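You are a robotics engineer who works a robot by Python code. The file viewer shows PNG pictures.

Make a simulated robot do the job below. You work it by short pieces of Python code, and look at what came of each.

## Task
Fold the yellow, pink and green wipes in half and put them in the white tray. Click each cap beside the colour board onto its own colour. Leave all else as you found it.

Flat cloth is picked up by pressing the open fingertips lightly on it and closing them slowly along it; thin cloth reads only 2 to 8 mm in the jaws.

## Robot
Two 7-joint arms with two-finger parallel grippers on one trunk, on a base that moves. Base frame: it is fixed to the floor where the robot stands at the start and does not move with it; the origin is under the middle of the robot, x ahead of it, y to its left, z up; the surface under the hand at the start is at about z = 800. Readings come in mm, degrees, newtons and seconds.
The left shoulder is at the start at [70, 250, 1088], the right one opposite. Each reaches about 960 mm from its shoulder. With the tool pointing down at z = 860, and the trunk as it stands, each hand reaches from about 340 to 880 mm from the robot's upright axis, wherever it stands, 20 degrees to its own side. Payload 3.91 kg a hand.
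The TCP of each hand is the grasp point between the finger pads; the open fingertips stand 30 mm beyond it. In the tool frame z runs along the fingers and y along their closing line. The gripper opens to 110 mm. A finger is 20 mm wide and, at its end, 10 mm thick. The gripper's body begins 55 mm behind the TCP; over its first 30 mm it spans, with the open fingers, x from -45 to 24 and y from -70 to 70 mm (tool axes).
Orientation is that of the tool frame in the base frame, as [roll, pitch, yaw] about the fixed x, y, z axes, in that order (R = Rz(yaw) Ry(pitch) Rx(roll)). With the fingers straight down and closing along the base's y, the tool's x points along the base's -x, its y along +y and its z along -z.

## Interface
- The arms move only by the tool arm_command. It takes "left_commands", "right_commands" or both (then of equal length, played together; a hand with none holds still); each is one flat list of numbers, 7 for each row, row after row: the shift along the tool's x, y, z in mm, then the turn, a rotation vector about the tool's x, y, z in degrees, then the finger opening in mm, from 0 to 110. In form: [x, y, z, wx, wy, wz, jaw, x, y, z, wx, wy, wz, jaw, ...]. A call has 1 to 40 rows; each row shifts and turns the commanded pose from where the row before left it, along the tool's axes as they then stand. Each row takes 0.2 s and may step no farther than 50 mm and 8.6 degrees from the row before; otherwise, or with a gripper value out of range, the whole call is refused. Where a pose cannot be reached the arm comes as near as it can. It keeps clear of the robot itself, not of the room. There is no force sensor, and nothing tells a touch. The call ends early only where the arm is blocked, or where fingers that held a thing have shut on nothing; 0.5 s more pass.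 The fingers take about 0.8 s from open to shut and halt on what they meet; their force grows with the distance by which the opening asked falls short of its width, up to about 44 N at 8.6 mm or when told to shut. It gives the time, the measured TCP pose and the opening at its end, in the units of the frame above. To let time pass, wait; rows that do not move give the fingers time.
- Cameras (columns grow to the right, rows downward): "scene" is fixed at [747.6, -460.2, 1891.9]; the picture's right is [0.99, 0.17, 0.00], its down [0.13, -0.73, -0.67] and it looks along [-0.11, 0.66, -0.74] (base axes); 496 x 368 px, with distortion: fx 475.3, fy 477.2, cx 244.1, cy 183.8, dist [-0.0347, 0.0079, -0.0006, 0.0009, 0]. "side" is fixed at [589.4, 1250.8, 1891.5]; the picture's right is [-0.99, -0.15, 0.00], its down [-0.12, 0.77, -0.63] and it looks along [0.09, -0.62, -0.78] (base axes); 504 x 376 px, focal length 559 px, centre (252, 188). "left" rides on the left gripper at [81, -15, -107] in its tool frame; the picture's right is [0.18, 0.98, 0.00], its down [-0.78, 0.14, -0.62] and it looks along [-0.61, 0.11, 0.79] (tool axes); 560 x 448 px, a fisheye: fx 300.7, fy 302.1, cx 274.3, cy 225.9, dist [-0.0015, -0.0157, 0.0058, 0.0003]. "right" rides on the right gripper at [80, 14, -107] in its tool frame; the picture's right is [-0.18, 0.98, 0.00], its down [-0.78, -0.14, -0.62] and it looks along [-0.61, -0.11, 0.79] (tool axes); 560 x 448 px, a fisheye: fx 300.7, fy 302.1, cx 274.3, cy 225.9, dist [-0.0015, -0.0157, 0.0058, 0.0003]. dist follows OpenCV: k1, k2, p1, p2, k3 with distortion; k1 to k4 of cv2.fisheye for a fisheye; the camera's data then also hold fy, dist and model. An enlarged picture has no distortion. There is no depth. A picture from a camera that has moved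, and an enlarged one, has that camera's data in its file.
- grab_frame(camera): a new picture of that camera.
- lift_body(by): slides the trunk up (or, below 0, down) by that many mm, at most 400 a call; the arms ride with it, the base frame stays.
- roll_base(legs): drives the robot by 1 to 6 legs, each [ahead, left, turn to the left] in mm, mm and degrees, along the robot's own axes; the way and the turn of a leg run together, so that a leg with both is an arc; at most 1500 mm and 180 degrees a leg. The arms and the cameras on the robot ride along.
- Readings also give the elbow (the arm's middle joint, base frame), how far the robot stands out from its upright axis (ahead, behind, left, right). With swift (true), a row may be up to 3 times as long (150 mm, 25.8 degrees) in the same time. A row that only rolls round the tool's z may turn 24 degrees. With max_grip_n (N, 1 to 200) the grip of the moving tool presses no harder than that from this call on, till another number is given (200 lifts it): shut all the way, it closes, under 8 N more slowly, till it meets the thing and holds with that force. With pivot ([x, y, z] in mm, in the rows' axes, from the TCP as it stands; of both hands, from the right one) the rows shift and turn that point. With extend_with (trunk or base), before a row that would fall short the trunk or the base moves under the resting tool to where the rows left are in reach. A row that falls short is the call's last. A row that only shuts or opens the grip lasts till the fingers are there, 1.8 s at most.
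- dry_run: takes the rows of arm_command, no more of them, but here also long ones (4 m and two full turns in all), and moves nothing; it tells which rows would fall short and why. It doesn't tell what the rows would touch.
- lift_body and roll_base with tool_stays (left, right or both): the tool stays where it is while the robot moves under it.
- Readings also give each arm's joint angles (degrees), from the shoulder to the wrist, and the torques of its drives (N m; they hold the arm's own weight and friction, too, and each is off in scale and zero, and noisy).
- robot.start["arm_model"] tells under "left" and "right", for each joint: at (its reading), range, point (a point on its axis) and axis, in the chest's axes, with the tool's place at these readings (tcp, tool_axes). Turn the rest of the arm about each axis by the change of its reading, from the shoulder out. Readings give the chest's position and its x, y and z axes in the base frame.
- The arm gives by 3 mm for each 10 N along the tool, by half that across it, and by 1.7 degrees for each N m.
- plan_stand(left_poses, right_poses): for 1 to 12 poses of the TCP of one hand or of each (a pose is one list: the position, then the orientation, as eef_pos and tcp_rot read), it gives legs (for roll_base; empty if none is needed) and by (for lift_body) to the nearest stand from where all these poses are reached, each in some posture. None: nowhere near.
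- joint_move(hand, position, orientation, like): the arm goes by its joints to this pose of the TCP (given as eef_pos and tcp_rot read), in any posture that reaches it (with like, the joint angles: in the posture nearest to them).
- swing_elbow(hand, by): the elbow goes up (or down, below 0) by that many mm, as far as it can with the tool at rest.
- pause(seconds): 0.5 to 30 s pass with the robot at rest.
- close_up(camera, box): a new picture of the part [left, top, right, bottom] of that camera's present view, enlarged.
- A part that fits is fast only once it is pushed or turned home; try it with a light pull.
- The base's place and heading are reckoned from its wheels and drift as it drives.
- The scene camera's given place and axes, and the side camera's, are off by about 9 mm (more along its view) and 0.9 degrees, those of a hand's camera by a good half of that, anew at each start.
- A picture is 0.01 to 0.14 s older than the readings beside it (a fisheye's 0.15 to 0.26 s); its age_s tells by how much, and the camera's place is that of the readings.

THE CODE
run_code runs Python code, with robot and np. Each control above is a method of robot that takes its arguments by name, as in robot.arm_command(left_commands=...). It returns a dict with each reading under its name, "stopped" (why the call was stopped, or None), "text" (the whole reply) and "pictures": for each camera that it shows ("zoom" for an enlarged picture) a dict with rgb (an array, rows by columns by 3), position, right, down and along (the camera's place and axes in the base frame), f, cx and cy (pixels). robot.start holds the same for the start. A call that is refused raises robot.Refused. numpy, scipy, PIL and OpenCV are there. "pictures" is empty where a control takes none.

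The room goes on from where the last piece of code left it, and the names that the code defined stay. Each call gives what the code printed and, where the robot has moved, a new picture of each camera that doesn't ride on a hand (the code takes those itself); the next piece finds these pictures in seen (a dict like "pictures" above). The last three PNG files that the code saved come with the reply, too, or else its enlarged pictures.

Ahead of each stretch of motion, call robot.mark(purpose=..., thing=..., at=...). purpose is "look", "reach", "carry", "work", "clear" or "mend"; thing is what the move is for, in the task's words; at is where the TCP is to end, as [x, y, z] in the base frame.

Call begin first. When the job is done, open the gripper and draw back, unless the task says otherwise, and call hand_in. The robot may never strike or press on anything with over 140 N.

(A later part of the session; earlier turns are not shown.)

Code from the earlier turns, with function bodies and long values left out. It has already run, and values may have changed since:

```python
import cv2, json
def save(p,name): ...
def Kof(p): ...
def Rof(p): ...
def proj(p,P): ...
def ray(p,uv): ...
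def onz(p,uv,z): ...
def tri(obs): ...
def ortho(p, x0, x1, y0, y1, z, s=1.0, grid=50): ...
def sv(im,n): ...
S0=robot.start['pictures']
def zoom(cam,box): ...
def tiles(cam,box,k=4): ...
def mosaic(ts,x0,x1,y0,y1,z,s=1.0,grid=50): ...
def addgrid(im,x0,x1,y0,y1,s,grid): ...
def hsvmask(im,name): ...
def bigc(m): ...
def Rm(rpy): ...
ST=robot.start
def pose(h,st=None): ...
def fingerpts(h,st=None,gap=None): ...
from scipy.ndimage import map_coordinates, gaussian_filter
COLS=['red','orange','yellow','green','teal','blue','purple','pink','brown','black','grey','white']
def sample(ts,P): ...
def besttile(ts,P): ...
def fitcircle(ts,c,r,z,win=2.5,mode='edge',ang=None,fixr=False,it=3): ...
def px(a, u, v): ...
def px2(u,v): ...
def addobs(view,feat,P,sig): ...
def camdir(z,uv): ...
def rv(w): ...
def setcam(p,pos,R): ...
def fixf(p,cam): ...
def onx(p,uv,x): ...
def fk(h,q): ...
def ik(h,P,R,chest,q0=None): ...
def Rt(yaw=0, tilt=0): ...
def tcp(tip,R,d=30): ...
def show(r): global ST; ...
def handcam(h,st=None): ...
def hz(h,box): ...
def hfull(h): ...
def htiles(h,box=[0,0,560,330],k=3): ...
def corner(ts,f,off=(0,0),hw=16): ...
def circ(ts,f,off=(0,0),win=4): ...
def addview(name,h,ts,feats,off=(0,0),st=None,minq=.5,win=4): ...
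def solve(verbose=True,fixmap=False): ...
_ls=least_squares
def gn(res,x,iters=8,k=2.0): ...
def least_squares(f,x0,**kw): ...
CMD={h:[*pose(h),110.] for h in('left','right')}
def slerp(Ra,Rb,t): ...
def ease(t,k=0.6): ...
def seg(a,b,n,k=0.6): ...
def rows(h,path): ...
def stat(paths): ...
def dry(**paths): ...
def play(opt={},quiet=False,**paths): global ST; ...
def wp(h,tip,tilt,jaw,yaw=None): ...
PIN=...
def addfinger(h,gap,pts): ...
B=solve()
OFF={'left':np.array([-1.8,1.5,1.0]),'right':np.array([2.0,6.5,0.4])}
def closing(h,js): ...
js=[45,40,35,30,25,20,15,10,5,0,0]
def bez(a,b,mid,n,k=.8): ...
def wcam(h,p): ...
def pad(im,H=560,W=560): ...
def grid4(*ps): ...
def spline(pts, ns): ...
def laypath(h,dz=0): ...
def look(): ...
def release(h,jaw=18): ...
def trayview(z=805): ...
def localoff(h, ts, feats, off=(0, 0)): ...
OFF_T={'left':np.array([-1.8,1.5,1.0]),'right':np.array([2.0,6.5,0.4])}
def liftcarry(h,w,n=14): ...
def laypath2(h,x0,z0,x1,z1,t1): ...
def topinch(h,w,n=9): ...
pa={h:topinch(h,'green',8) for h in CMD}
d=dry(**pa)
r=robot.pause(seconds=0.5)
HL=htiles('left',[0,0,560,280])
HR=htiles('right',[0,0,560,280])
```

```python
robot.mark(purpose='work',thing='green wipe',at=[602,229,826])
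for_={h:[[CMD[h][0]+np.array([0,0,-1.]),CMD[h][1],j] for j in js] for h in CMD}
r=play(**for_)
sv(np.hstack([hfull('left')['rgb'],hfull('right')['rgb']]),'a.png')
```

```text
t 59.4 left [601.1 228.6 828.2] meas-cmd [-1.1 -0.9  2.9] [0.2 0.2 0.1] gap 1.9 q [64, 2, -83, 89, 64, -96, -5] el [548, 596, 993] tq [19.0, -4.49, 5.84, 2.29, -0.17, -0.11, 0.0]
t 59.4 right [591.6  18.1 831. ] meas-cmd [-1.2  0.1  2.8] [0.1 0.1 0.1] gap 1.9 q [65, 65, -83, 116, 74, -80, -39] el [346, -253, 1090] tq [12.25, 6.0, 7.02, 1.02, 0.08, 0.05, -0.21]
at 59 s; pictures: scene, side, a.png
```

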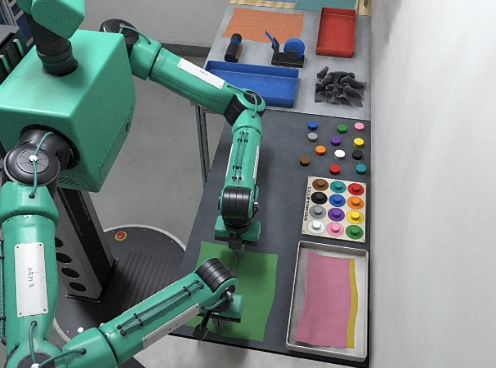

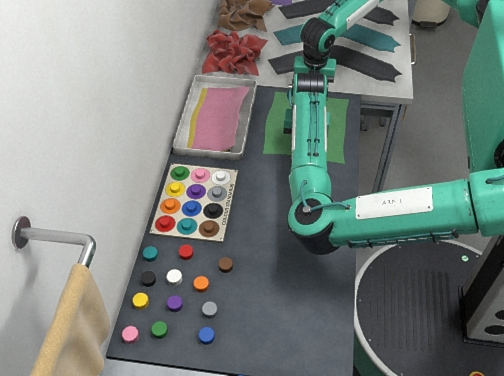

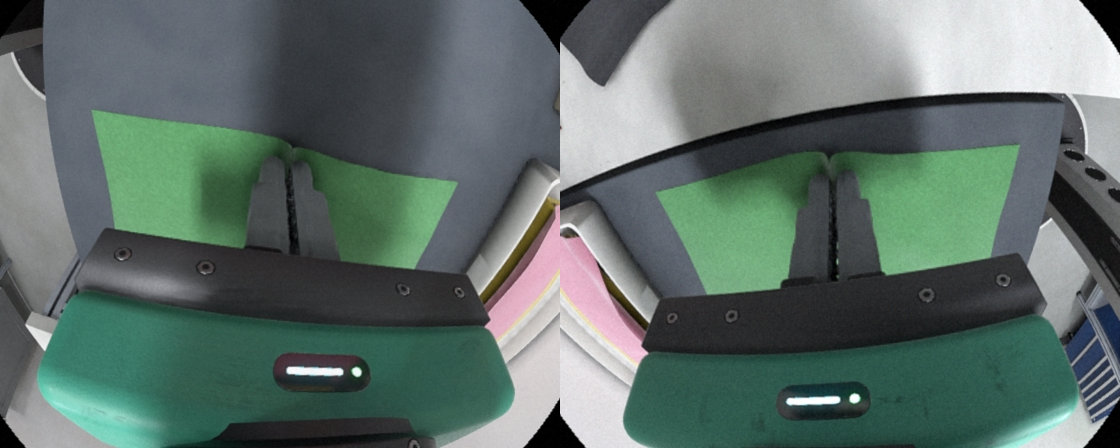

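```python
TY={'left':245.5,'right':37.5}
def liftcarry(h,w,n=14):
    a=CMD[h]; b=[a[0]+np.array([0,0,168.]),a[1],0]
    OFF[h]=OFF_T[h].copy(); c=wp(h,(900,TY[h],958),27,0)
    return seg(a,b,9,.7)+bez(b,c,(b[0]+c[0])/2+np.array([0,0,10.]),n,.9)
pa={h:liftcarry(h,'green',14) for h in CMD}
d=dry(**pa)
if 'every row' in d['text']:
    robot.mark(purpose='carry',thing='green wipe',at=pa['left'][-1][0].round().tolist())
    r=play(**pa)
    Za=wcam('left',hz('left',[200,50,325,150])); Zb=fixf(zoom('side',[165,80,232,150]),'side')
    Zc=wcam('right',hz('right',[240,70,365,170])); Zd=fixf(zoom('scene',[320,295,390,360]),'scene')
    sv(grid4(Za,Zb,Zc,Zd),'a.png')
```

```text
left 23 rows; max step 29.5 2.8
right 23 rows; max step 30.1 2.8
every row is in reach
t 64.6 left [887.4 243.1 983.6] meas-cmd [-0.8 -0.9 -0.1] [-0.   0.1  0.1] gap 1.9 q [87, -5, -85, 53, 61, -78, -30] el [582, 547, 1144] tq [27.53, -3.01, 6.69, 0.59, -0.56, -0.19, 0.0]
t 64.6 right [882.8  30.3 985.1] meas-cmd [-1.6 -0.7  0.8] [0.1 0.2 0.1] gap 1.9 q [80, 44, -74, 80, 66, -75, -54] el [478, -160, 1116] tq [24.05, 3.01, 9.34, 0.67, -0.23, 0.46, -0.2]
at 65 s; pictures: scene, side, a.png
```

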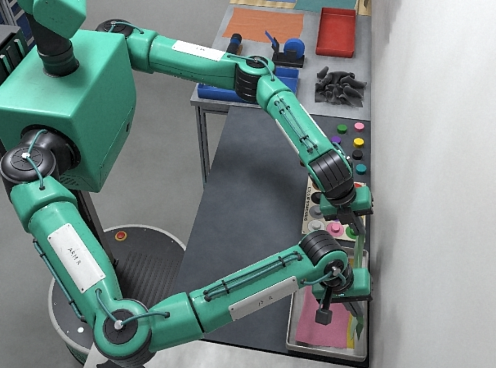

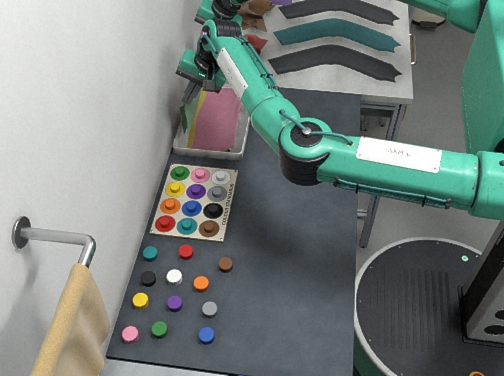

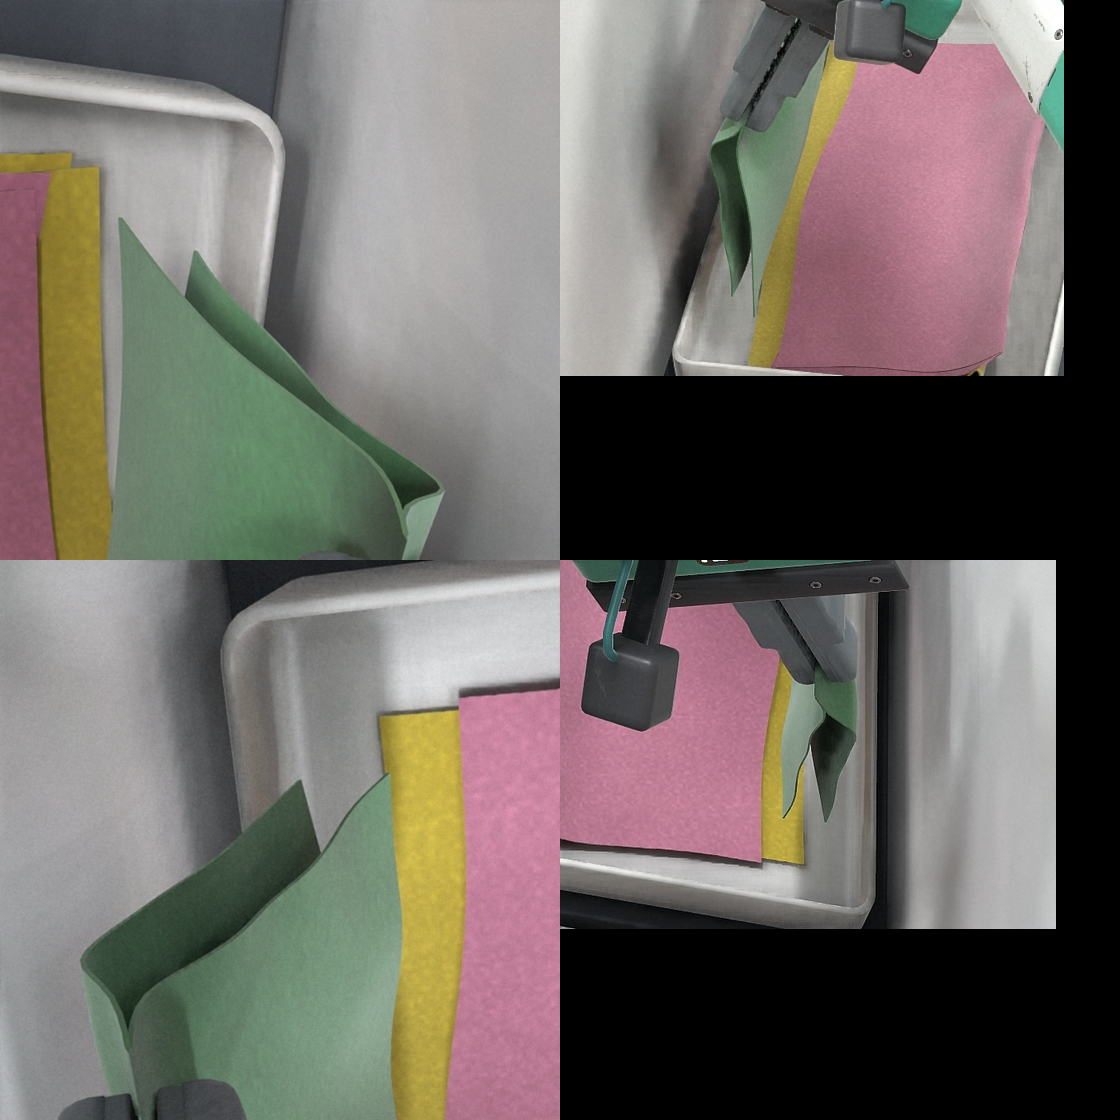

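```python
def laypath2(h,x0,z0,x1,z1,t1):
    y=TY[h]
    return spline([CMD[h],wp(h,(x0,y,z0),31,0),wp(h,(x0-22,y,z0-20),33,0),wp(h,(x1,y,z1),t1,0)],[4,3,9])
pa={h:laypath2(h,911,921,812,824,44) for h in CMD}
d=dry(**pa)
if 'every row' in d['text']:
    robot.mark(purpose='carry',thing='green wipe',at=pa['left'][-1][0].round().tolist())
    r=play(**pa); look()
```

```text
left 16 rows; max step 17.0 1.2
right 16 rows; max step 17.0 1.2
every row is in reach
t 68.8 left [791.9 243.3 845. ] meas-cmd [-1.1 -0.7  0.4] [ 0.3  0.2 -0.2] gap 1.9 q [76, 2, -100, 79, 33, -74, 2] el [575, 596, 1069] tq [23.92, -3.45, 8.07, 0.49, -0.71, -0.26, -0.09]
t 68.8 right [787.3  30.9 845.8] meas-cmd [-1.9 -0.1  0.6] [-0.1 -0.   0.1] gap 1.9 q [61, 56, -79, 104, 32, -54, -28] el [388, -219, 1052] tq [17.77, 7.4, 9.02, 1.3, -0.46, 0.29, -0.23]
at 69 s; pictures: scene, side, a.png, b.png
```

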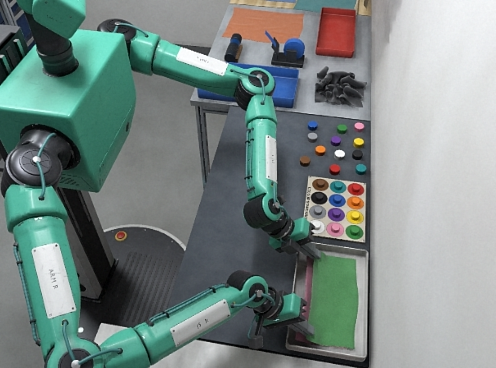

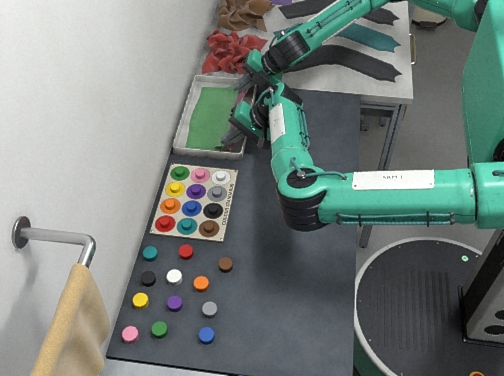

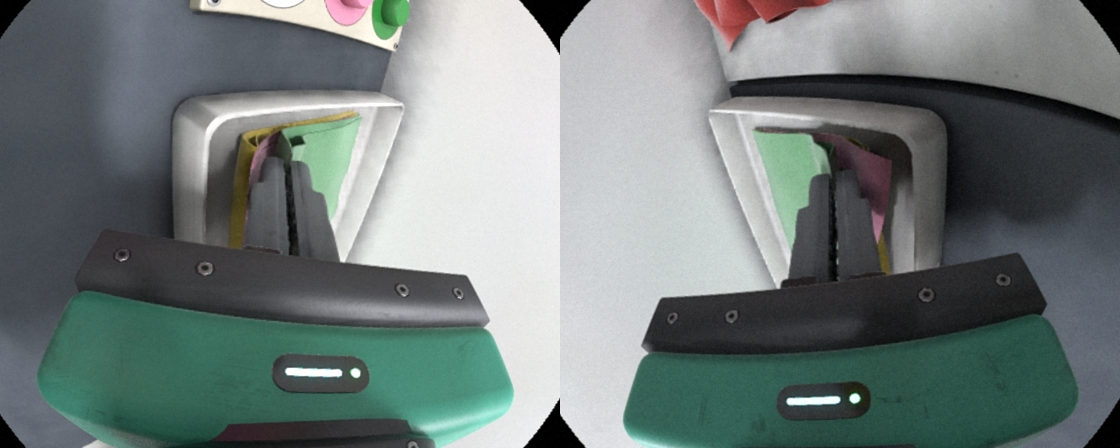

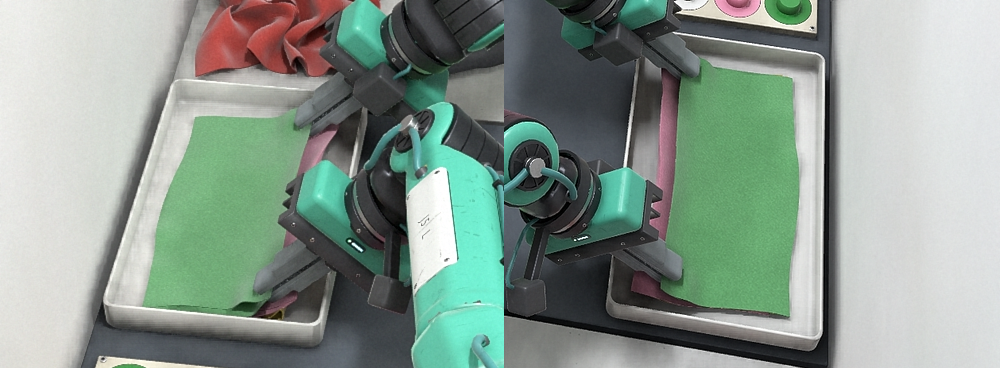

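```python
pa={h:release(h,20) for h in CMD}
robot.mark(purpose='clear',thing='green wipe',at=pa['left'][-1][0].round().tolist())
r=play(**pa)
sv(trayview(812),'a.png')
sv(np.hstack([hz('left',[215,80,365,170])['rgb'],hz('right',[185,90,335,180])['rgb']]),'b.png')
```

```text
t 71.2 left [757.4 243.6 886.7] meas-cmd [-0.8 -0.4  0.2] [-0.1  0.  -0.1] gap 19.8 q [79, 4, -98, 88, 34, -81, 4] el [579, 609, 1086] tq [22.96, -3.65, 8.41, 0.9, -0.71, -0.2, -0.14]
t 71.2 right [752.5  30.4 887.6] meas-cmd [-1.9 -0.6  0.5] [-0.   0.2  0.1] gap 19.8 q [62, 61, -77, 112, 35, -59, -27] el [366, -238, 1071] tq [16.92, 6.7, 9.29, 1.47, -0.54, 0.26, -0.21]
at 71 s; pictures: scene, side, a.png, b.png
```

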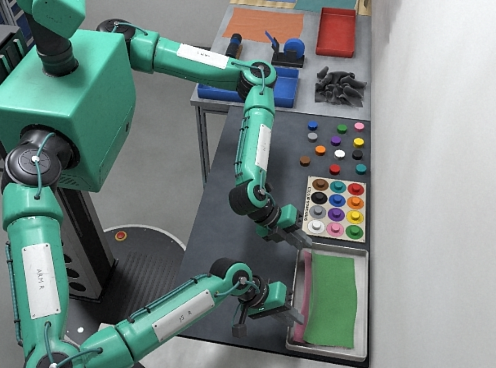

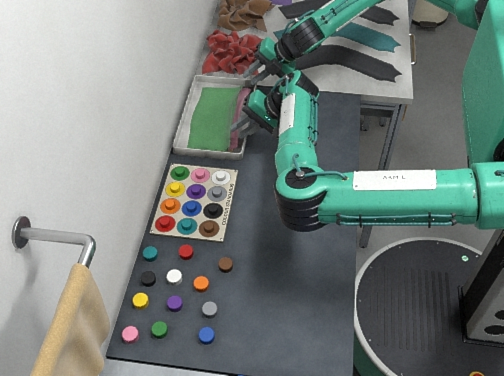

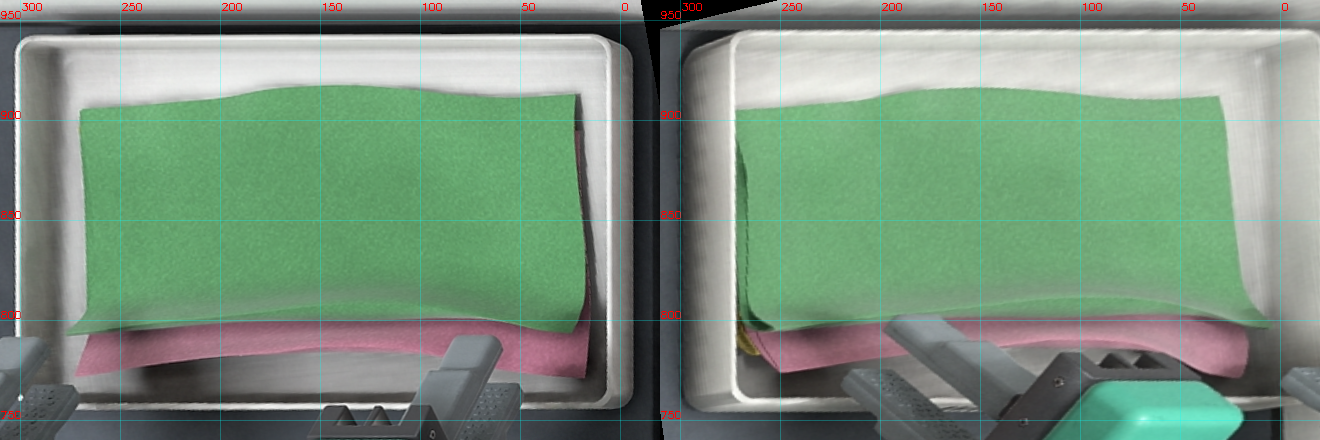

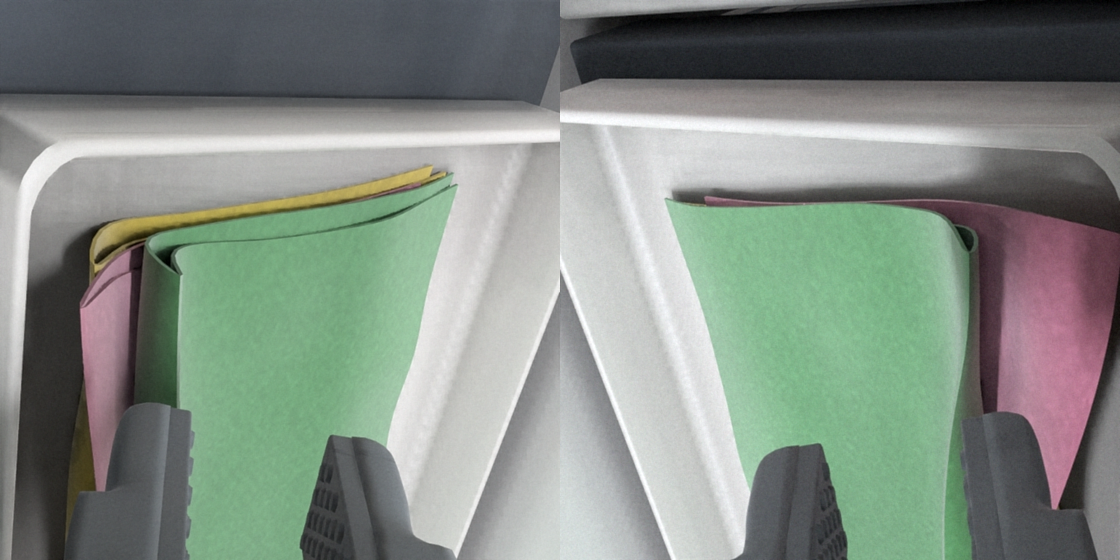

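```python
ZT=B['z'][0]; ZB=ZT+B['z'][1]; print(ZT,ZB)
TILT=20; RC=Rt(0,TILT); GH=6.5
OFF['left']=np.array([-1.5,3.0,2.5])
def cp(tip,jaw,R=None):
    R=RC if R is None else R
    return [tcp(np.array(tip,float)-OFF['left'],R),R,jaw]
def still(n,jaw=None,h='left',at=None):
    a=at or CMD[h]; return [[a[0],a[1],a[2] if jaw is None else jaw]]*n
c=B['P']['cap_red']
a=CMD['left']; b=cp((c[0]+2,c[1],ZT+GH+24),46)
pl_=bez(a,b,(a[0]+b[0])/2+np.array([-10,30,75.]),16,.6)
a=CMD['right']; b=wp('right',(630,20,940),25,20)
pr_=seg(a,b,10,.9); pr_+=[pr_[-1]]*6
pa={'left':pl_+[pl_[-1]]*2,'right':pr_+[pr_[-1]]*2}
print([ (p[0]+p[1][:,2]*30).round().tolist() for p in pl_])
d=dry(**pa)
if 'every row' in d['text']:
    robot.mark(purpose='reach',thing='red cap',at=pa['left'][-1][0].round().tolist())
    r=play(**pa)
    PL=hfull('left'); sv(PL['rgb'],'a.png')
    HL=htiles('left',[0,0,560,300]); sv(mosaic(HL,690,950,380,830,ZT+15.2,2.4),'b.png')
```

```text
800.2250265722851 809.7929484702654
[[781.0, 257.0, 868.0], [783.0, 275.0, 873.0], [785.0, 296.0, 877.0], [788.0, 321.0, 881.0], [792.0, 348.0, 884.0], [796.0, 375.0, 886.0], [801.0, 404.0, 886.0], [805.0, 432.0, 884.0], [810.0, 459.0, 880.0], [816.0, 484.0, 874.0], [821.0, 508.0, 867.0], [826.0, 529.0, 858.0], [831.0, 548.0, 850.0], [835.0, 563.0, 841.0], [838.0, 576.0, 834.0], [841.0, 584.0, 828.0]]
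left 18 rows; max step 28.6 7.5
right 18 rows; max step 23.1 2.7
every row is in reach
t 75.8 left [830.1 583.  857. ] meas-cmd [-0.7 -1.3  0.6] [0.2 0.  0.1] gap 45.8 q [65, 38, -70, 86, 56, -78, 47] el [488, 833, 1031] tq [23.88, 1.23, 8.16, 2.73, -0.41, -0.2, -0.01]
t 75.8 right [614.4  13.5 967.1] meas-cmd [-0.9  0.   0.3] [0.1 0.1 0.2] gap 19.8 q [72, 74, -74, 130, 65, -78, -34] el [300, -276, 1130] tq [11.97, 4.83, 8.02, -0.28, -0.36, 0.26, -0.17]
at 76 s; pictures: scene, side, a.png, b.png
```

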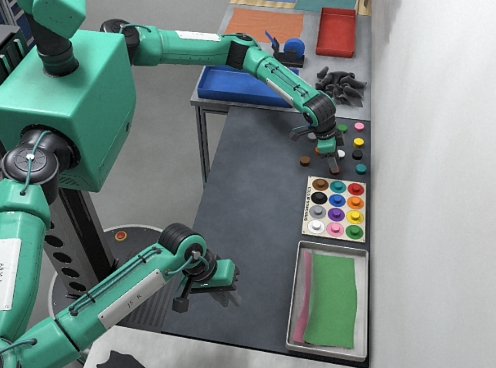

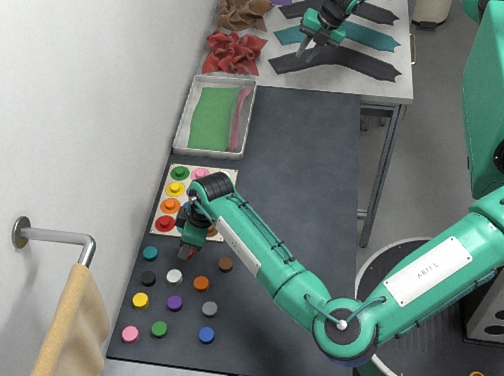

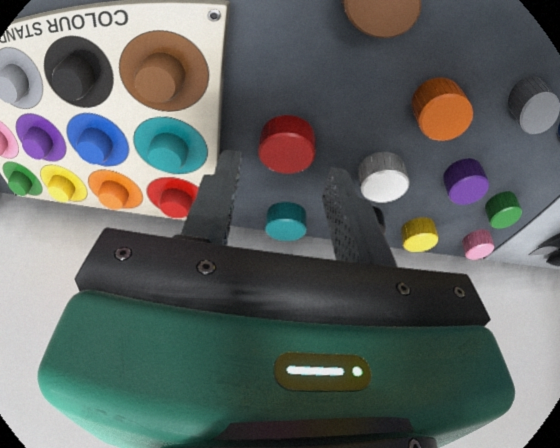

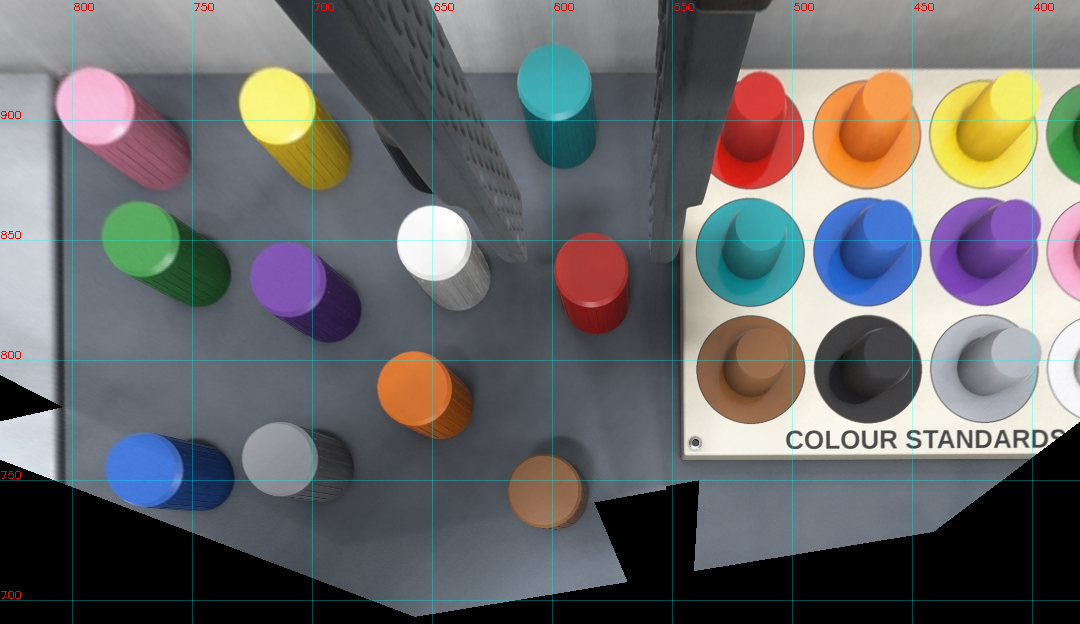

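```python
sv(grid4(hz('left',[240,105,335,181]),hz('left',[115,25,235,121]),hz('left',[395,70,490,146]),hz('left',[120,110,215,186])),'a.png')
addview('L3','left',HL,'cap_red cap_white cap_orange cap_grey cap_blue cap_purple cap_green cap_yellow cap_pink cap_teal cap_brown disc_brown disc_teal disc_blue disc_purple disc_grey disc_black disc_orange disc_yellow'.split(),off=(1.5,-3.5),minq=.55,win=5)
B=solve()
```

```text
L3 cap_red [-0.2 -3. ] 0.52
L3 cap_white [ 0.  -5.4] 0.7
L3 cap_orange [ 1.7 -6.1] 0.47
L3 cap_grey [ 2.6 -7.4] 0.64
L3 cap_blue [ 2.2 -8.5] 0.66
L3 cap_purple [ 0.2 -6.6] 0.73
L3 cap_green [-0.1 -8.1] 0.5
L3 cap_yellow [-1.5 -6.3] 0.62
L3 cap_pink [-1.6 -8.2] 0.54
L3 cap_teal [-1.6 -4. ] 0.67
L3 cap_brown [ 1.8 -4.9] 0.41
L3 disc_brown [ 2.1 -1.5] 0.42
L3 disc_teal [-0.1 -0.8] 0.47
L3 disc_blue [ 0.2 -0.2] 0.47
L3 disc_purple [0.3 1.7] 0.42
L3 disc_grey [1.5 1.6] 0.43
L3 disc_black [1.9 1. ] 0.46
L3 disc_orange [-1.2  0.3] 0.46
L3 disc_yellow [-1.6  1.9] 0.57
c_scene [ 0.01  4.22 -2.36 -0.81  0.08  0.65] [3.26 2.84 3.21 0.07 0.08 0.16]
c_side [-6.88 -3.63 -2.55 -0.03 -0.4  -0.39] [3.49 3.13 3.18 0.08 0.1  0.16]
c_left [-6.89 -2.36 -3.11 -0.01  0.09  0.11] [0.56 0.56 0.48 0.16 0.21 0.15]
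c_right [ 1.05 -1.39  0.32 -0.46 -0.22  0.03] [0.58 0.59 0.5  0.16 0.22 0.16]
a_left [-1.57 -2.09  0.8  -0.12  0.11 -0.14] [1.77 1.77 1.78 0.16 0.19 0.19]
a_right [ 2.57  2.   -0.17  0.08 -0.05  0.01] [1.77 1.78 1.77 0.17 0.2  0.2 ]
base [-0.03  4.58  0.15] [1.4  1.84 0.14]
z [799.21   9.55  10.74  15.18] [1.94 0.25 0.12 0.27]
pw [9.68] [0.12]
left true-told [-1.3 -2.   0.3] [-0.04  0.11 -0.2 ]
right true-told [2.5 1.7 0.5] [ 0.1  -0.14 -0.01]
L1 true-told [-3.2  3.8  0.2] [-0.17  0.27  0.01]
R1 true-told [ 2.3  8.7 -0.5] [ 0.1  -0.04  0.2 ]
L2 true-told [-2.1  3.3  0.5] [-0.18  0.02  0.07]
R2 true-told [ 2.5  7.9 -0.5] [0.06 0.   0.13]
L3 true-told [-3.2  4.2  2.6] [-0.13  0.12 -0.06]
rms 0.5787855251482786 [(('right', 'peg_red'), np.float64(2.3)), (('right', 'peg_black'), np.float64(2.3))] [0.3 0.5 0.5 0.3 0.3 0.2 0.3 0.2 1.9 2.1 1.2 1.1]
at 76 s; pictures: a.png
```

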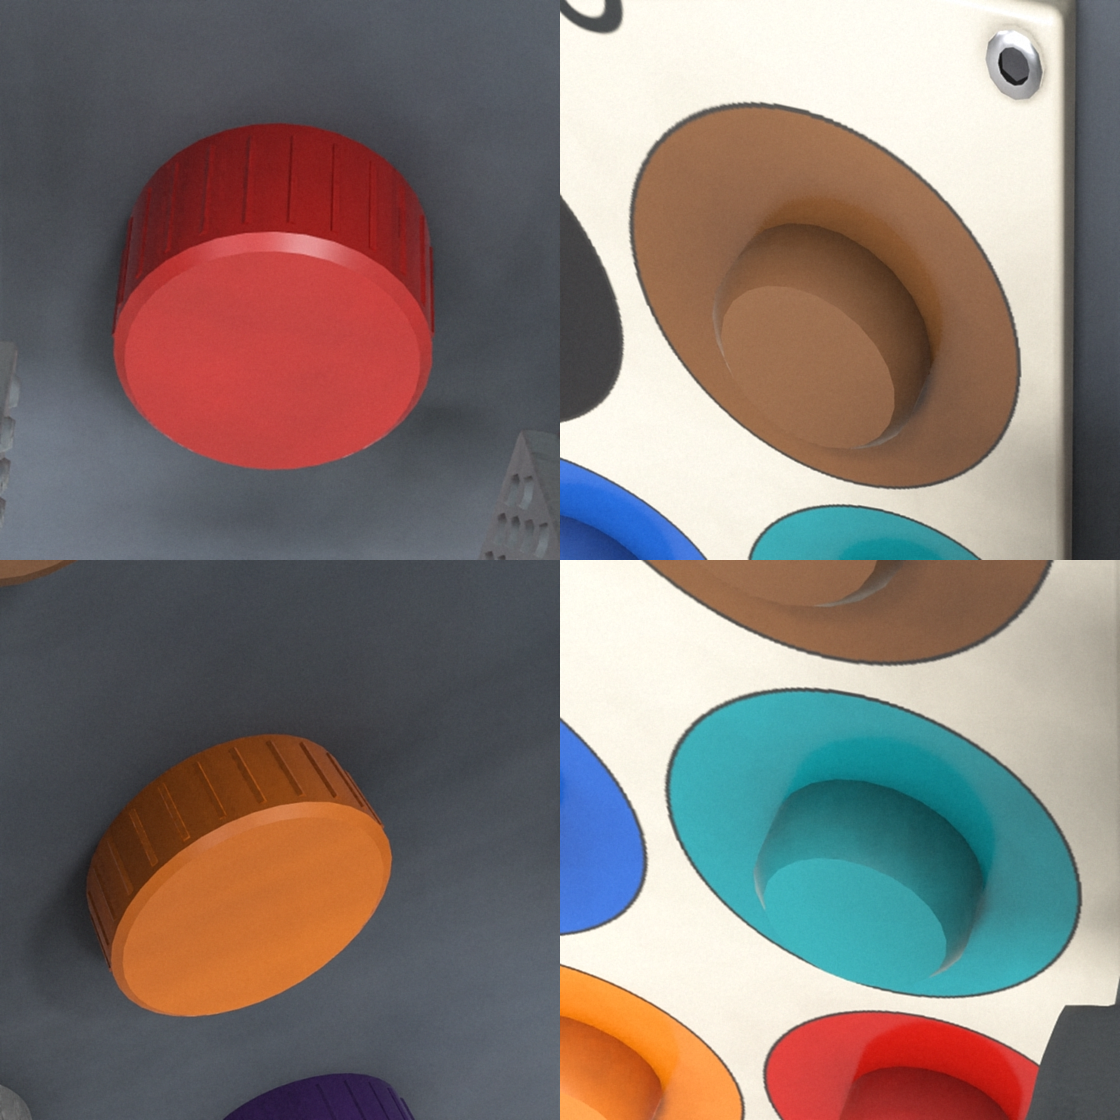

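```python
ZT=B['z'][0]; ZB=ZT+B['z'][1]; ZP=ZB+B['z'][2]
PEG={n:(B['P']['disc_'+n][:2]+B['P']['peg_'+n][:2])/2 for n in COLS}
CAP={n:B['P']['cap_'+n][:2].copy() for n in COLS}
ON={}  # placed caps
G=dict(rd=24.3,rc=15.8,h2=14.8,r3=14.8,h3=15.9)
def gripmask(Pw,campos,toolp,toolR,gap,held):
    # True where the ray to Pw is not hidden by fingers, body or a held cap
    o=toolR.T@(campos-toolp); Q=(Pw-toolp)@toolR; d=Q-o; ok=np.ones(len(Pw),bool)
    boxes=[([-46,-72,-110],[26,72,-52])]
    for s in(-1,1):
        ys=sorted([s*(gap/2-1.5),s*(gap/2+11.5)]); boxes.append(([-11.5,ys[0],-60],[11.5,ys[1],31.5]))
        ys=sorted([s*(gap/2-1.5),s*(gap/2+18)]); boxes.append(([-12.5,ys[0],-60],[12.5,ys[1],12]))
    for lo,hi in boxes:
        t1=(np.array(lo)-o)/d;t2=(np.array(hi)-o)/d; tn=np.minimum(t1,t2).max(1);tf=np.maximum(t1,t2).min(1); ok&=~((tn<tf)&(tn<1)&(tf>0))
    return ok
def cylmask(Pw,campos,cyls):
    ok=np.ones(len(Pw),bool); d=Pw-campos
    for c,r,z0,z1 in cyls:
        ta=np.clip((z1-campos[2])/d[:,2],0,1); tb=np.clip((z0-campos[2])/d[:,2],0,1)
        t=np.clip(((c-campos[:2])@d[:,:2].T)/(d[:,:2]**2).sum(1),ta,tb)
        ok&=~((np.linalg.norm(campos[:2]+d[:,:2]*t[:,None]-c,axis=1)<r)&(tb>ta+1e-6))
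    return ok
def edgepts(ts,cam,c,r,z,angs,win,keep):
    a=np.radians(angs); D=np.stack([np.cos(a),np.sin(a)],1); P0=np.c_[c+D*r,np.full(len(a),z)]
    k=keep(P0)
    if k.sum()<3: return np.zeros((0,3))
    D=D[k]; rr=np.arange(-win,win+.01,.08)+r
    P=c+D[:,None,:]*rr[None,:,None]; P=np.c_[P.reshape(-1,2),np.full(P.size//2,z)]
    v,ok=sample(ts,P); v=np.sqrt(v+4).reshape(len(D),len(rr),3); ok=ok.reshape(len(D),-1).all(1)
    v=gaussian_filter(v,(0,1.5,0),mode='nearest'); g=np.linalg.norm(np.gradient(v,axis=1),axis=2)
    j=g.argmax(1); ok&=(j>0)&(j<len(rr)-1)&(g.max(1)>0.035)
    pts=np.c_[c+D*rr[j][:,None],np.full(len(D),z)][ok]
    d=(pts-cam[0])@cam[1].T; return d/np.linalg.norm(d,axis=1,keepdims=True)
def setall(ts,cam):
    for t in ts:
        t['position']=cam[0]; t['right'],t['down'],t['along']=cam[1]
def radres(cam,d,c,r,z):
    w=d@cam[1]; P=cam[0]+w*((z-cam[0][2])/w[:,2])[:,None]; v=P[:,:2]-c; n=np.linalg.norm(v,axis=1); u=v/n[:,None]
    fs=1/np.sqrt(1+((u*w[:,:2]).sum(1)/w[:,2])**2)
    return (n-r)*fs
def camof(p,R,h='left'): mp,mR=B['mount'][h]; return p+R@mp,mR@R.T
def pnp(ts,held=None,off=None,wins=(3.5,2,1.,.7),skip=(),free=False,verbose=True,h='left'):
    p0,R0_=pose(h); gap=ST[h+'_finger_gap']; x=np.r_[OFF[h] if off is None else off,0,0,0.]
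    tool=lambda x:(p0+x[:3],rv(x[3:6])@R0_)
    for win in wins:
        tp,tR=tool(x); cam=camof(tp,tR,h); setall(ts,cam); E=[]
        cyl={('p',n):(PEG[n],13.5,ZB,ZP+.5) for n in COLS if n not in ON}
        cyl.update({('p',n):(PEG[n],17,ZB,ZB+17.5) for n in ON})
        cyl.update({('c',n):(CAP[n],17,ZT,ZT+16.5) for n in CAP if n!=held})
        if held is not None:
            q=tp+tR@HELD; cyl['held']=(q[:2],17.5,q[2]-.5,q[2]+17)
        def keep(ex): return lambda P: gripmask(P,cam[0],tp,tR,gap,held)&cylmask(P,cam[0],[v for k,v in cyl.items() if k!=ex])
        for n in COLS:
            if np.linalg.norm(PEG[n]-cam[0][:2])<260:
                E.append((edgepts(ts,cam,PEG[n],G['rd'],ZB,np.arange(0,360,5.),win,keep(None)),PEG[n],'rd',None,'d_'+n))
        for n,c in CAP.items():
            if n==held or n in skip or np.linalg.norm(c-cam[0][:2])>260: continue
            v=cam[0][:2]-c; a0=np.degrees(np.arctan2(v[1],v[0])); near=a0+np.arange(-60,61,5.); far=a0+180+np.arange(-50,51,5.)
            E.append((edgepts(ts,cam,c,G['rc'],ZT,near,win,keep(('c',n))),c,'rc',0,'b_'+n))
            E.append((edgepts(ts,cam,c,G['r3'],ZT+G['h3'],far,win,keep(('c',n))),c,'r3','h3','t_'+n))
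        E=[e for e in E if len(e[0])]
        def res(x):
            cam=camof(*tool(x),h); g=dict(G)
            if len(x)>6: g.update(rd=x[6],rc=x[7],r3=x[8],h3=x[9])
            return np.concatenate([radres(cam,d,c,g[r],ZB if z is None else ZT+(g[z] if z else 0))/.15 for d,c,r,z,_ in E]+[(x[3:6]-ROT0)/.15*3])
        xx=np.r_[x[:6],G['rd'],G['rc'],G['r3'],G['h3']] if free and win<1.5 else x[:6]
        s=_ls(res,xx,loss='cauchy',f_scale=max(1,win)); x=s.x[:6]
        if len(s.x)>6: G.update(rd=s.x[6],rc=s.x[7],r3=s.x[8],h3=s.x[9])
    tp,tR=tool(x); cam=camof(tp,tR,h); setall(ts,cam)
    e=np.abs(s.fun[:-3])*.15; sd=np.sqrt(np.diag(np.linalg.inv(s.jac.T@s.jac)))
    if verbose: print('pnp off',x[:3].round(2),'rot',x[3:].round(2),'n',len(e),'med',np.median(e).round(3),'inl',(e<.3).mean().round(2),'sd',sd[:3].round(2))
    if verbose==2:
        for d,c,r,z,nm in E: rr=radres(cam,d,c,G[r],ZB if z is None else ZT+(G[z] if z else 0)); print('  ',nm,len(d),np.median(rr).round(2),np.std(rr).round(2),end=';')
    return dict(off=x[:3].copy(),rot=x[3:].copy(),p=tp,R=tR,cam=cam,n=len(e),inl=(e<.3).mean())
ROT0=np.array([-.13,.12,-.06])
import time;t=time.time()
F=pnp(HL,off=np.array([-3.2,4.2,2.6]),free=True,verbose=2); print(G,time.time()-t)
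```

```text
pnp off [-3.43  4.02  3.13] rot [-0.09  0.08 -0.08] n 1028 med 0.065 inl 0.98 sd [0.02 0.02 0.02]
   d_red 31 -0.06 0.04;   d_orange 57 0.0 0.06;   d_yellow 57 0.14 0.07;   d_teal 52 0.01 0.05;   d_blue 58 -0.06 0.08;   d_purple 57 -0.0 0.06;   d_pink 58 0.06 0.08;   d_brown 72 0.02 0.05;   d_black 60 -0.13 0.05;   d_grey 58 0.07 0.07;   d_white 35 0.09 0.27;   b_red 25 0.0 0.08;   t_red 21 -0.05 0.09;   b_orange 25 -0.02 0.11;   t_orange 21 0.04 0.08;   b_yellow 25 -0.05 0.12;   t_yellow 21 -0.0 0.07;   b_green 25 0.03 0.07;   t_green 21 0.02 0.08;   b_teal 25 -0.0 0.06;   t_teal 3 -0.08 0.03;   b_blue 25 0.0 0.05;   t_blue 21 0.01 0.07;   b_purple 25 0.01 0.08;   t_purple 21 -0.02 0.07;   b_brown 25 -0.22 0.18;   t_brown 21 -0.02 0.17;   b_grey 23 0.04 0.22;   t_grey 21 -0.02 0.08;   b_white 25 0.19 0.1;   t_white 14 0.02 0.05;{'rd': np.float64(24.533236120932166), 'rc': np.float64(16.117187889373273), 'h2': 14.8, 'r3': np.float64(14.899314953185051), 'h3': np.float64(16.630411243337594)} 0.8095393180847168
at 76 s; pictures: none, as the robot has not moved
```

```python
OFF['left']=F['off'].copy(); BIAS=np.array([-.7,-.7,.6])
def cp(tip,jaw,R=None):
    R=RC if R is None else R
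    return [tcp(np.array(tip,float)-OFF['left']-BIAS,R),R,jaw]
def tipof(F): return F['p']+F['R'][:,2]*30
def view(): return htiles('left',[0,0,560,290])
def heldfit(ts,F,c0,z=None):
    # cap centre from its lower near rim and its top, standing at bottom height z
    cam=F['cam']; z=ZT if z is None else z; c=np.array(c0[:2],float); gap=ST['left_finger_gap']
    keep=lambda P: gripmask(P,cam[0],F['p'],F['R'],gap,None)
    for win in(3,1.5,.8):
        v=cam[0][:2]-c; a0=np.degrees(np.arctan2(v[1],v[0]))
        d1=edgepts(ts,cam,c,G['rc'],z,a0+np.arange(-70,71,3.),win,keep); d2=edgepts(ts,cam,c,G['r3'],z+G['h3'],a0+180+np.arange(-50,51,3.),win,keep)
        f=lambda q:np.r_[radres(cam,d1,q,G['rc'],z),radres(cam,d2,q,G['r3'],z+G['h3'])]/.15
        s=_ls(f,c,loss='cauchy'); c=s.x
    e=s.fun*.15; print('cap at',c.round(2),'n',len(d1),len(d2),'res',np.median(e[:len(d1)]).round(2),np.median(e[len(d1):]).round(2) if len(d2) else None,'inl',(abs(e)<.3).mean().round(2))
    return np.r_[c,z]
name='red'; c=CAP[name]
robot.mark(purpose='reach',thing='red cap',at=cp((c[0]+2,c[1],ZT+GH),46)[0].round().tolist())
b=cp((c[0]+2,c[1],ZT+GH),46)
r=play(left=seg(CMD['left'],b,4,.8)+still(1,at=b)+still(1,0,at=b)+still(1,0,at=b),opt=dict(max_grip_n=30))
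HELD=np.array([0,0,36.]); HL=view(); F=pnp(HL,held=name); print('tip',tipof(F).round(2),'cap map',c.round(2))
q=heldfit(HL,F,c); HELD=F['R'].T@(q-F['p']); print('held',HELD.round(2))
sv(hz('left',[215,110,365,230])['rgb'],'a.png')
```

```text
t 77.7 left [833.  583.8 830.9] meas-cmd [-0.8 -1.3  0.7] [-0.2  0.1  0. ] gap 31.4 q [63, 37, -71, 84, 54, -76, 46] el [485, 829, 1020] tq [23.2, 2.02, 8.17, 3.0, -0.37, -0.02, -0.04]
pnp off [-3.38  3.8   3.37] rot [-0.08  0.06 -0.06] n 847 med 0.071 inl 0.97 sd [0.02 0.02 0.01]
tip [839.81 587.47 806.05] cap map [837.89 588.39]
cap at [838.35 587.93] n 42 34 res 0.06 0.33 inl 0.66
held [ 3.7   0.49 35.94]
at 78 s; pictures: scene, side, a.png
```

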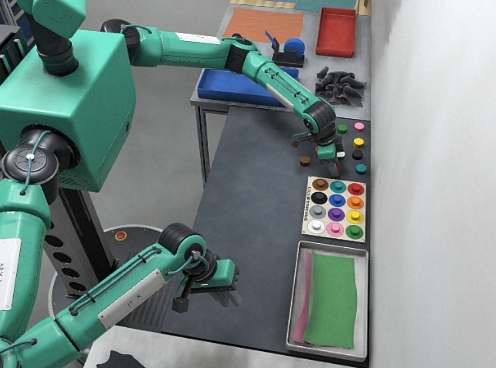

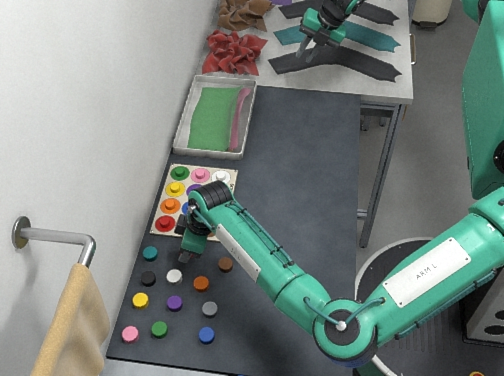

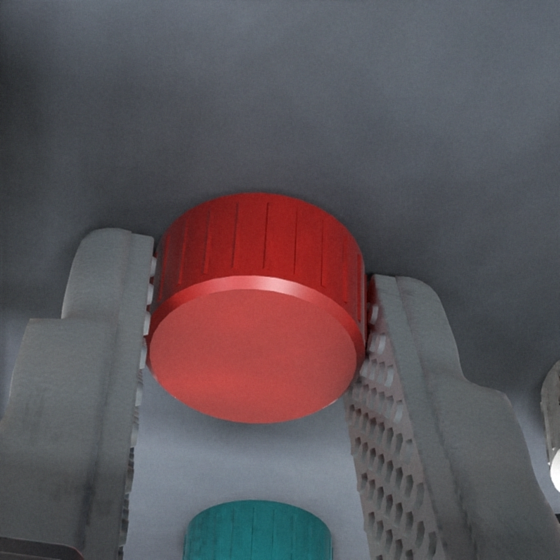

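```python
CG=dict(r0=16.1,r2=16.1,h2=15.4,r3=14.9,h3=16.6)
def capcurves(q,cam,g=None,far=True):
    g=g or CG
    Rc=rv([q[3],q[4],0]); v=Rc.T@(cam[0]-q[:3]); a0=np.degrees(np.arctan2(v[1],v[0])); out=[]
    el=np.arctan2(v[2]-g['h3'],np.hypot(v[0],v[1]))
    L=[('r0',None,a0+np.arange(-66,67,4.)),('r2','h2',a0+np.arange(-60,61,4.)),('r3','h3',a0+np.arange(-60,61,4.))]
    if far: L.append((('r3','h3') if el<np.radians(45) else ('r2','h2'))+(a0+180+np.arange(-32,33,3.),))
    return [(r,hh,np.radians(a)) for r,hh,a in L]
def curvepts(q,r,hh,a,g):
    return q[:3]+np.stack([g[r]*np.cos(a),g[r]*np.sin(a),np.full(len(a),g[hh] if hh else 0.)],1)@rv([q[3],q[4],0]).T
def capzoom(q,cam,h='left'):
    P=setcam(S0[h],*cam); u=proj(P,q[:3]+[0,0,8])[0]; s=300*29/np.linalg.norm(q[:3]-cam[0]); s=max(s,40)
    return setcam(zoom(h,[max(0,u[0]-s),max(0,u[1]-s*.8),min(560,u[0]+s),min(448,u[1]+s*.8)]),*cam)
def capedges(z,q,cam,winmm,keep=None):
    im=np.sqrt(cv2.GaussianBlur(z['rgb'].astype(np.float32),(0,0),1.0)+4); ppm=z['f']/np.linalg.norm(q[:3]-cam[0]); E=[]
    for r,hh,a in capcurves(q,cam):
        P=curvepts(q,r,hh,a,CG); u=proj(z,P); t=proj(z,curvepts(q,r,hh,a+.01,CG))-u; n=np.stack([t[:,1],-t[:,0]],1); n/=np.linalg.norm(n,axis=1,keepdims=True)
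        w=winmm*ppm; s=np.arange(-w,w+.01,.5); U=u[:,None,:]+n[:,None,:]*s[None,:,None]
        v=np.stack([map_coordinates(im[...,c],[U[...,1],U[...,0]],order=1,mode='nearest') for c in range(3)],2)
        g=np.linalg.norm(np.gradient(gaussian_filter(v,(0,1.5,0),mode='nearest'),axis=1),axis=2); j=g.argmax(1)
        ok=(j>0)&(j<len(s)-1)&(g.max(1)>.025)
        if keep: ok&=keep(P)
        E.append((r,hh,a[ok],(u+n*s[j][:,None])[ok],n[ok]))
    return E,ppm
def capres(z,E,ppm,q,g): return [((proj(z,curvepts(q,r,hh,a,g))-m)*n).sum(1)/ppm if len(a) else np.zeros(0) for r,hh,a,m,n in E]
def capfit(z,q0,cam,sig=(9,9,9,3,3),wins=(.7,.6,.5,.4),keep=None,draw=None):
    q0=np.array(q0,float); q=q0.copy()
    for w in wins:
        E,ppm=capedges(z,q,cam,w,keep)
        s=_ls(lambda x:np.r_[np.concatenate(capres(z,E,ppm,x,CG))/.1,(x-q0)/np.array(sig)*3],q,loss='cauchy',f_scale=1.5); q=s.x
    rs=capres(z,E,ppm,q,CG)
    print('capfit',q.round(2),'n',[len(x) for x in rs],'med',[round(float(np.median(x)),2) if len(x) else None for x in rs],'rms',np.sqrt(np.mean(np.concatenate(rs)**2)).round(2))
    im=z['rgb'].copy()
    for r,hh,a in capcurves(q,cam):
        for u in proj(z,curvepts(q,r,hh,a,CG)): cv2.circle(im,(int(round(u[0])),int(round(u[1]))),1,(0,255,255),-1)
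    return q,im
# calibrate the cap's shape on standing caps
cam=F['cam']; data=[]
for n in('orange','white','purple','teal'):
    q=np.r_[CAP[n],ZT,0,0]; data.append((capzoom(q,cam),q))
keep=lambda P: gripmask(P,cam[0],F['p'],F['R'],31.4,None)
keys=list(CG)
for w in(.6,.5,.4):
    EE=[capedges(z,q,cam,w,keep) for z,q in data]
    s=_ls(lambda x:np.concatenate([np.concatenate(capres(z,E,ppm,q,dict(zip(keys,x)))) for (z,q),(E,ppm) in zip(data,EE)])/.1,[CG[k] for k in keys],loss='cauchy'); CG.update(zip(keys,s.x))
print(CG,np.median(abs(s.fun))*.1)
ims=[]
for z,q in data[:3]: ims.append(capfit(z,q,cam,keep=keep)[1])
q=np.r_[838.3,587.9,ZT,0,0]; z=capzoom(q,cam); qh,im=capfit(z,q,cam,keep=keep); ims.append(im)
sv(np.vstack([np.hstack(ims[:2]),np.hstack(ims[2:])]),'a.png')
```

```text
{'r0': np.float64(16.16070195887226), 'r2': np.float64(15.931291922475964), 'h2': np.float64(15.446258572218325), 'r3': np.float64(14.777857442841913), 'h3': np.float64(16.747460078669654)} 0.04587005891809756
capfit [ 7.8712e+02  6.6463e+02  7.9907e+02  2.0000e-01 -1.1000e-01] n [34, 31, 31, 22] med [0.01, 0.01, 0.01, 0.0] rms 0.05
capfit [ 8.4909e+02  6.5570e+02  7.9931e+02 -1.0000e-02  1.0000e-02] n [34, 27, 28, 22] med [0.03, -0.03, 0.03, 0.01] rms 0.05
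capfit [ 8.3362e+02  7.1827e+02  7.9921e+02  2.0000e-02 -5.0000e-02] n [34, 31, 31, 22] med [0.02, 0.02, 0.02, 0.01] rms 0.05
capfit [ 8.3739e+02  5.8776e+02  8.0035e+02  3.5000e-01 -6.0000e-02] n [31, 29, 30, 22] med [0.02, 0.03, -0.02, -0.02] rms 0.04
at 78 s; pictures: a.png
```

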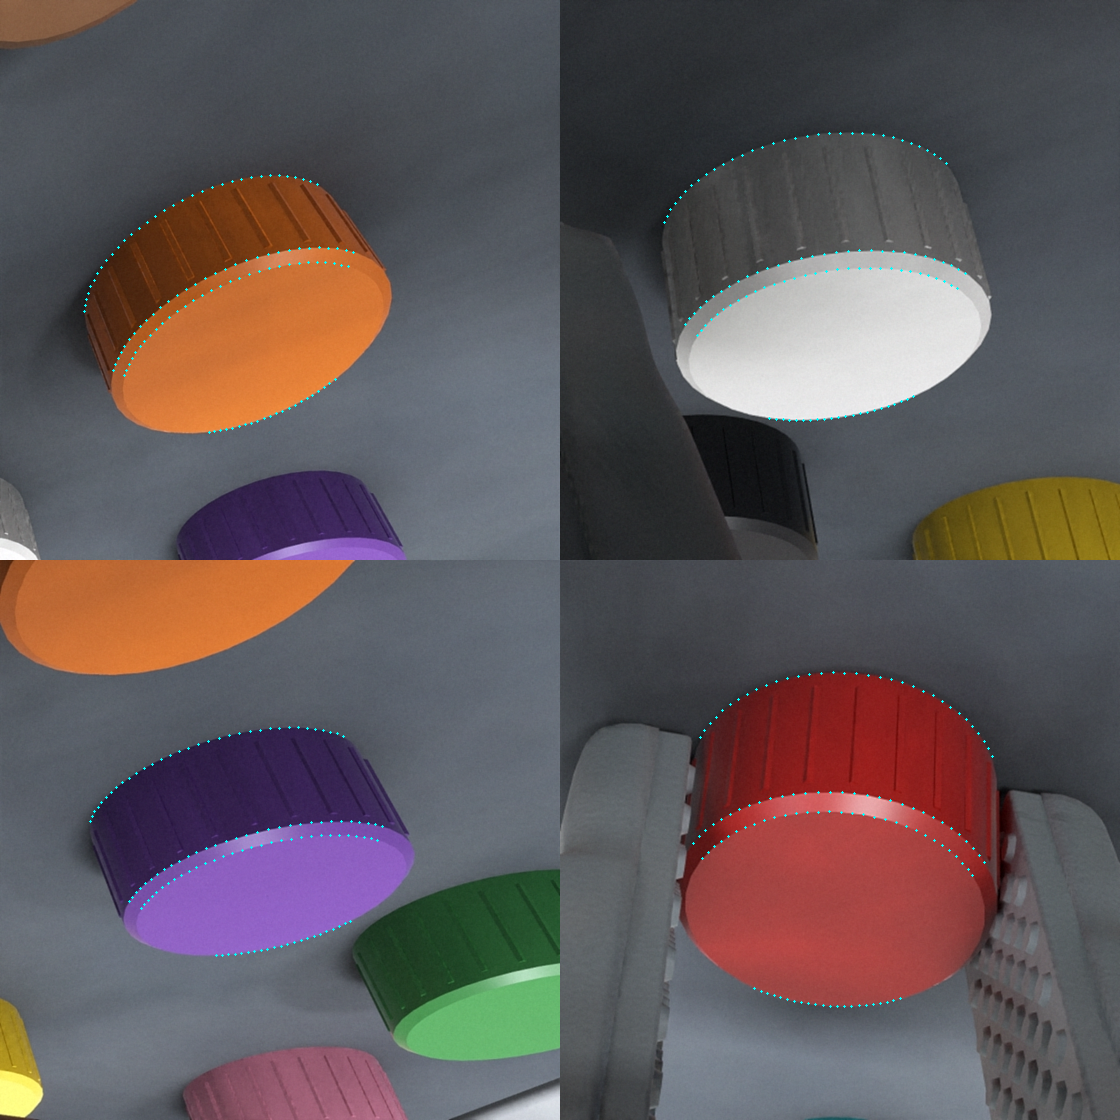

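```python
HELD=F['R'].T@(qh[:3]-F['p']); print(HELD.round(2), PEG['red'],ZB,ZP)
def capto(xyz,jaw=0,R=None):
    R=RC if R is None else R
    return [np.array(xyz,float)-rv(ROT0)@R@HELD-OFF['left']-BIAS,R,jaw]
def arc(a,b,zc,n,k=.85):
    # lift, cross and come down in one curve (cubic), apex near zc
    p0,p3=a[0],b[0]; H=(zc-(p0[2]+p3[2])/8)/.75
    p1=np.r_[p0[:2],H]; p2=np.r_[p3[:2],H]; out=[]
    for t in np.arange(1,n+1)/n:
        e=ease(t,k); out.append([(1-e)**3*p0+3*e*(1-e)**2*p1+3*e*e*(1-e)*p2+e**3*p3,slerp(a[1],b[1],e),a[2]+(b[2]-a[2])*t])
    return out
def carrypath(name):
    a=CMD['left']; b=capto((*PEG[name],ZP+4)); D=np.linalg.norm(b[0][:2]-a[0][:2])
    n=int(np.clip(6+D/40,8,17))
    up=[a[0]+[0,0,10.],a[1],0]
    p=[[a[0]+[0,0,3.],a[1],0],up]+arc(up,b,b[0][2]+20+D*.04,n,.6)
    return p+[b]*2
pl_=carrypath('red'); print([(p[0]+p[1]@HELD+OFF['left']).round().tolist() for p in pl_])
d=dry(left=pl_)
def preplace(name):
    global F,HL,HELD,qh
    HL=view(); F=pnp(HL,held=name); q0=np.r_[F['p']+F['R']@HELD,0,0]; keep=lambda P: gripmask(P,F['cam'][0],F['p'],F['R'],ST['left_finger_gap'],None)
    z=capzoom(q0,F['cam']); qh,im=capfit(z,q0,F['cam'],keep=keep,sig=(2,2,2,3,3)); print('held now',(F['R'].T@(qh[:3]-F['p'])).round(2),'was',HELD.round(2),'cap-peg',(qh[:3]-np.r_[PEG[name],ZP]).round(2))
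    return im
if 'every row' in d['text']:
    robot.mark(purpose='carry',thing='red cap',at=pl_[-1][0].round().tolist())
    r=play(left=pl_); im=preplace('red')
    sv(np.hstack([pad(hfull('left')['rgb']),hz('left',[215,90,365,210])['rgb']]),'a.png')
```

```text
[ 4.2   0.32 34.55] [904.39006571 517.76836406] 808.7568177831017 819.4963725222138
[[838.0, 589.0, 802.0], [838.0, 589.0, 809.0], [839.0, 588.0, 819.0], [845.0, 582.0, 832.0], [856.0, 570.0, 842.0], [872.0, 554.0, 847.0], [887.0, 538.0, 845.0], [899.0, 526.0, 839.0], [904.0, 520.0, 830.0], [905.0, 519.0, 823.0], [905.0, 519.0, 823.0], [905.0, 519.0, 823.0]]
left 12 rows; max step 23.1 0.0
every row is in reach
t 80.8 left [900.  513.2 854.7] meas-cmd [-0.7 -1.   1. ] [ 0.4 -0.   0. ] gap 31.4 q [68, 23, -71, 67, 54, -76, 42] el [539, 741, 1035] tq [26.51, -0.4, 7.85, 2.98, -0.27, 0.02, -0.05]
pnp off [-2.8   2.66  4.04] rot [-0.05 -0.03 -0.07] n 914 med 0.052 inl 0.96 sd [0.02 0.02 0.02]
capfit [ 9.0525e+02  5.1636e+02  8.2459e+02  8.2000e-01 -2.0000e-01] n [31, 29, 31, 22] med [0.02, 0.02, 0.02, 0.02] rms 0.04
held now [ 4.13  0.31 34.84] was [ 4.2   0.32 34.55] cap-peg [ 0.86 -1.41  5.1 ]
at 81 s; pictures: scene, side, a.png
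```

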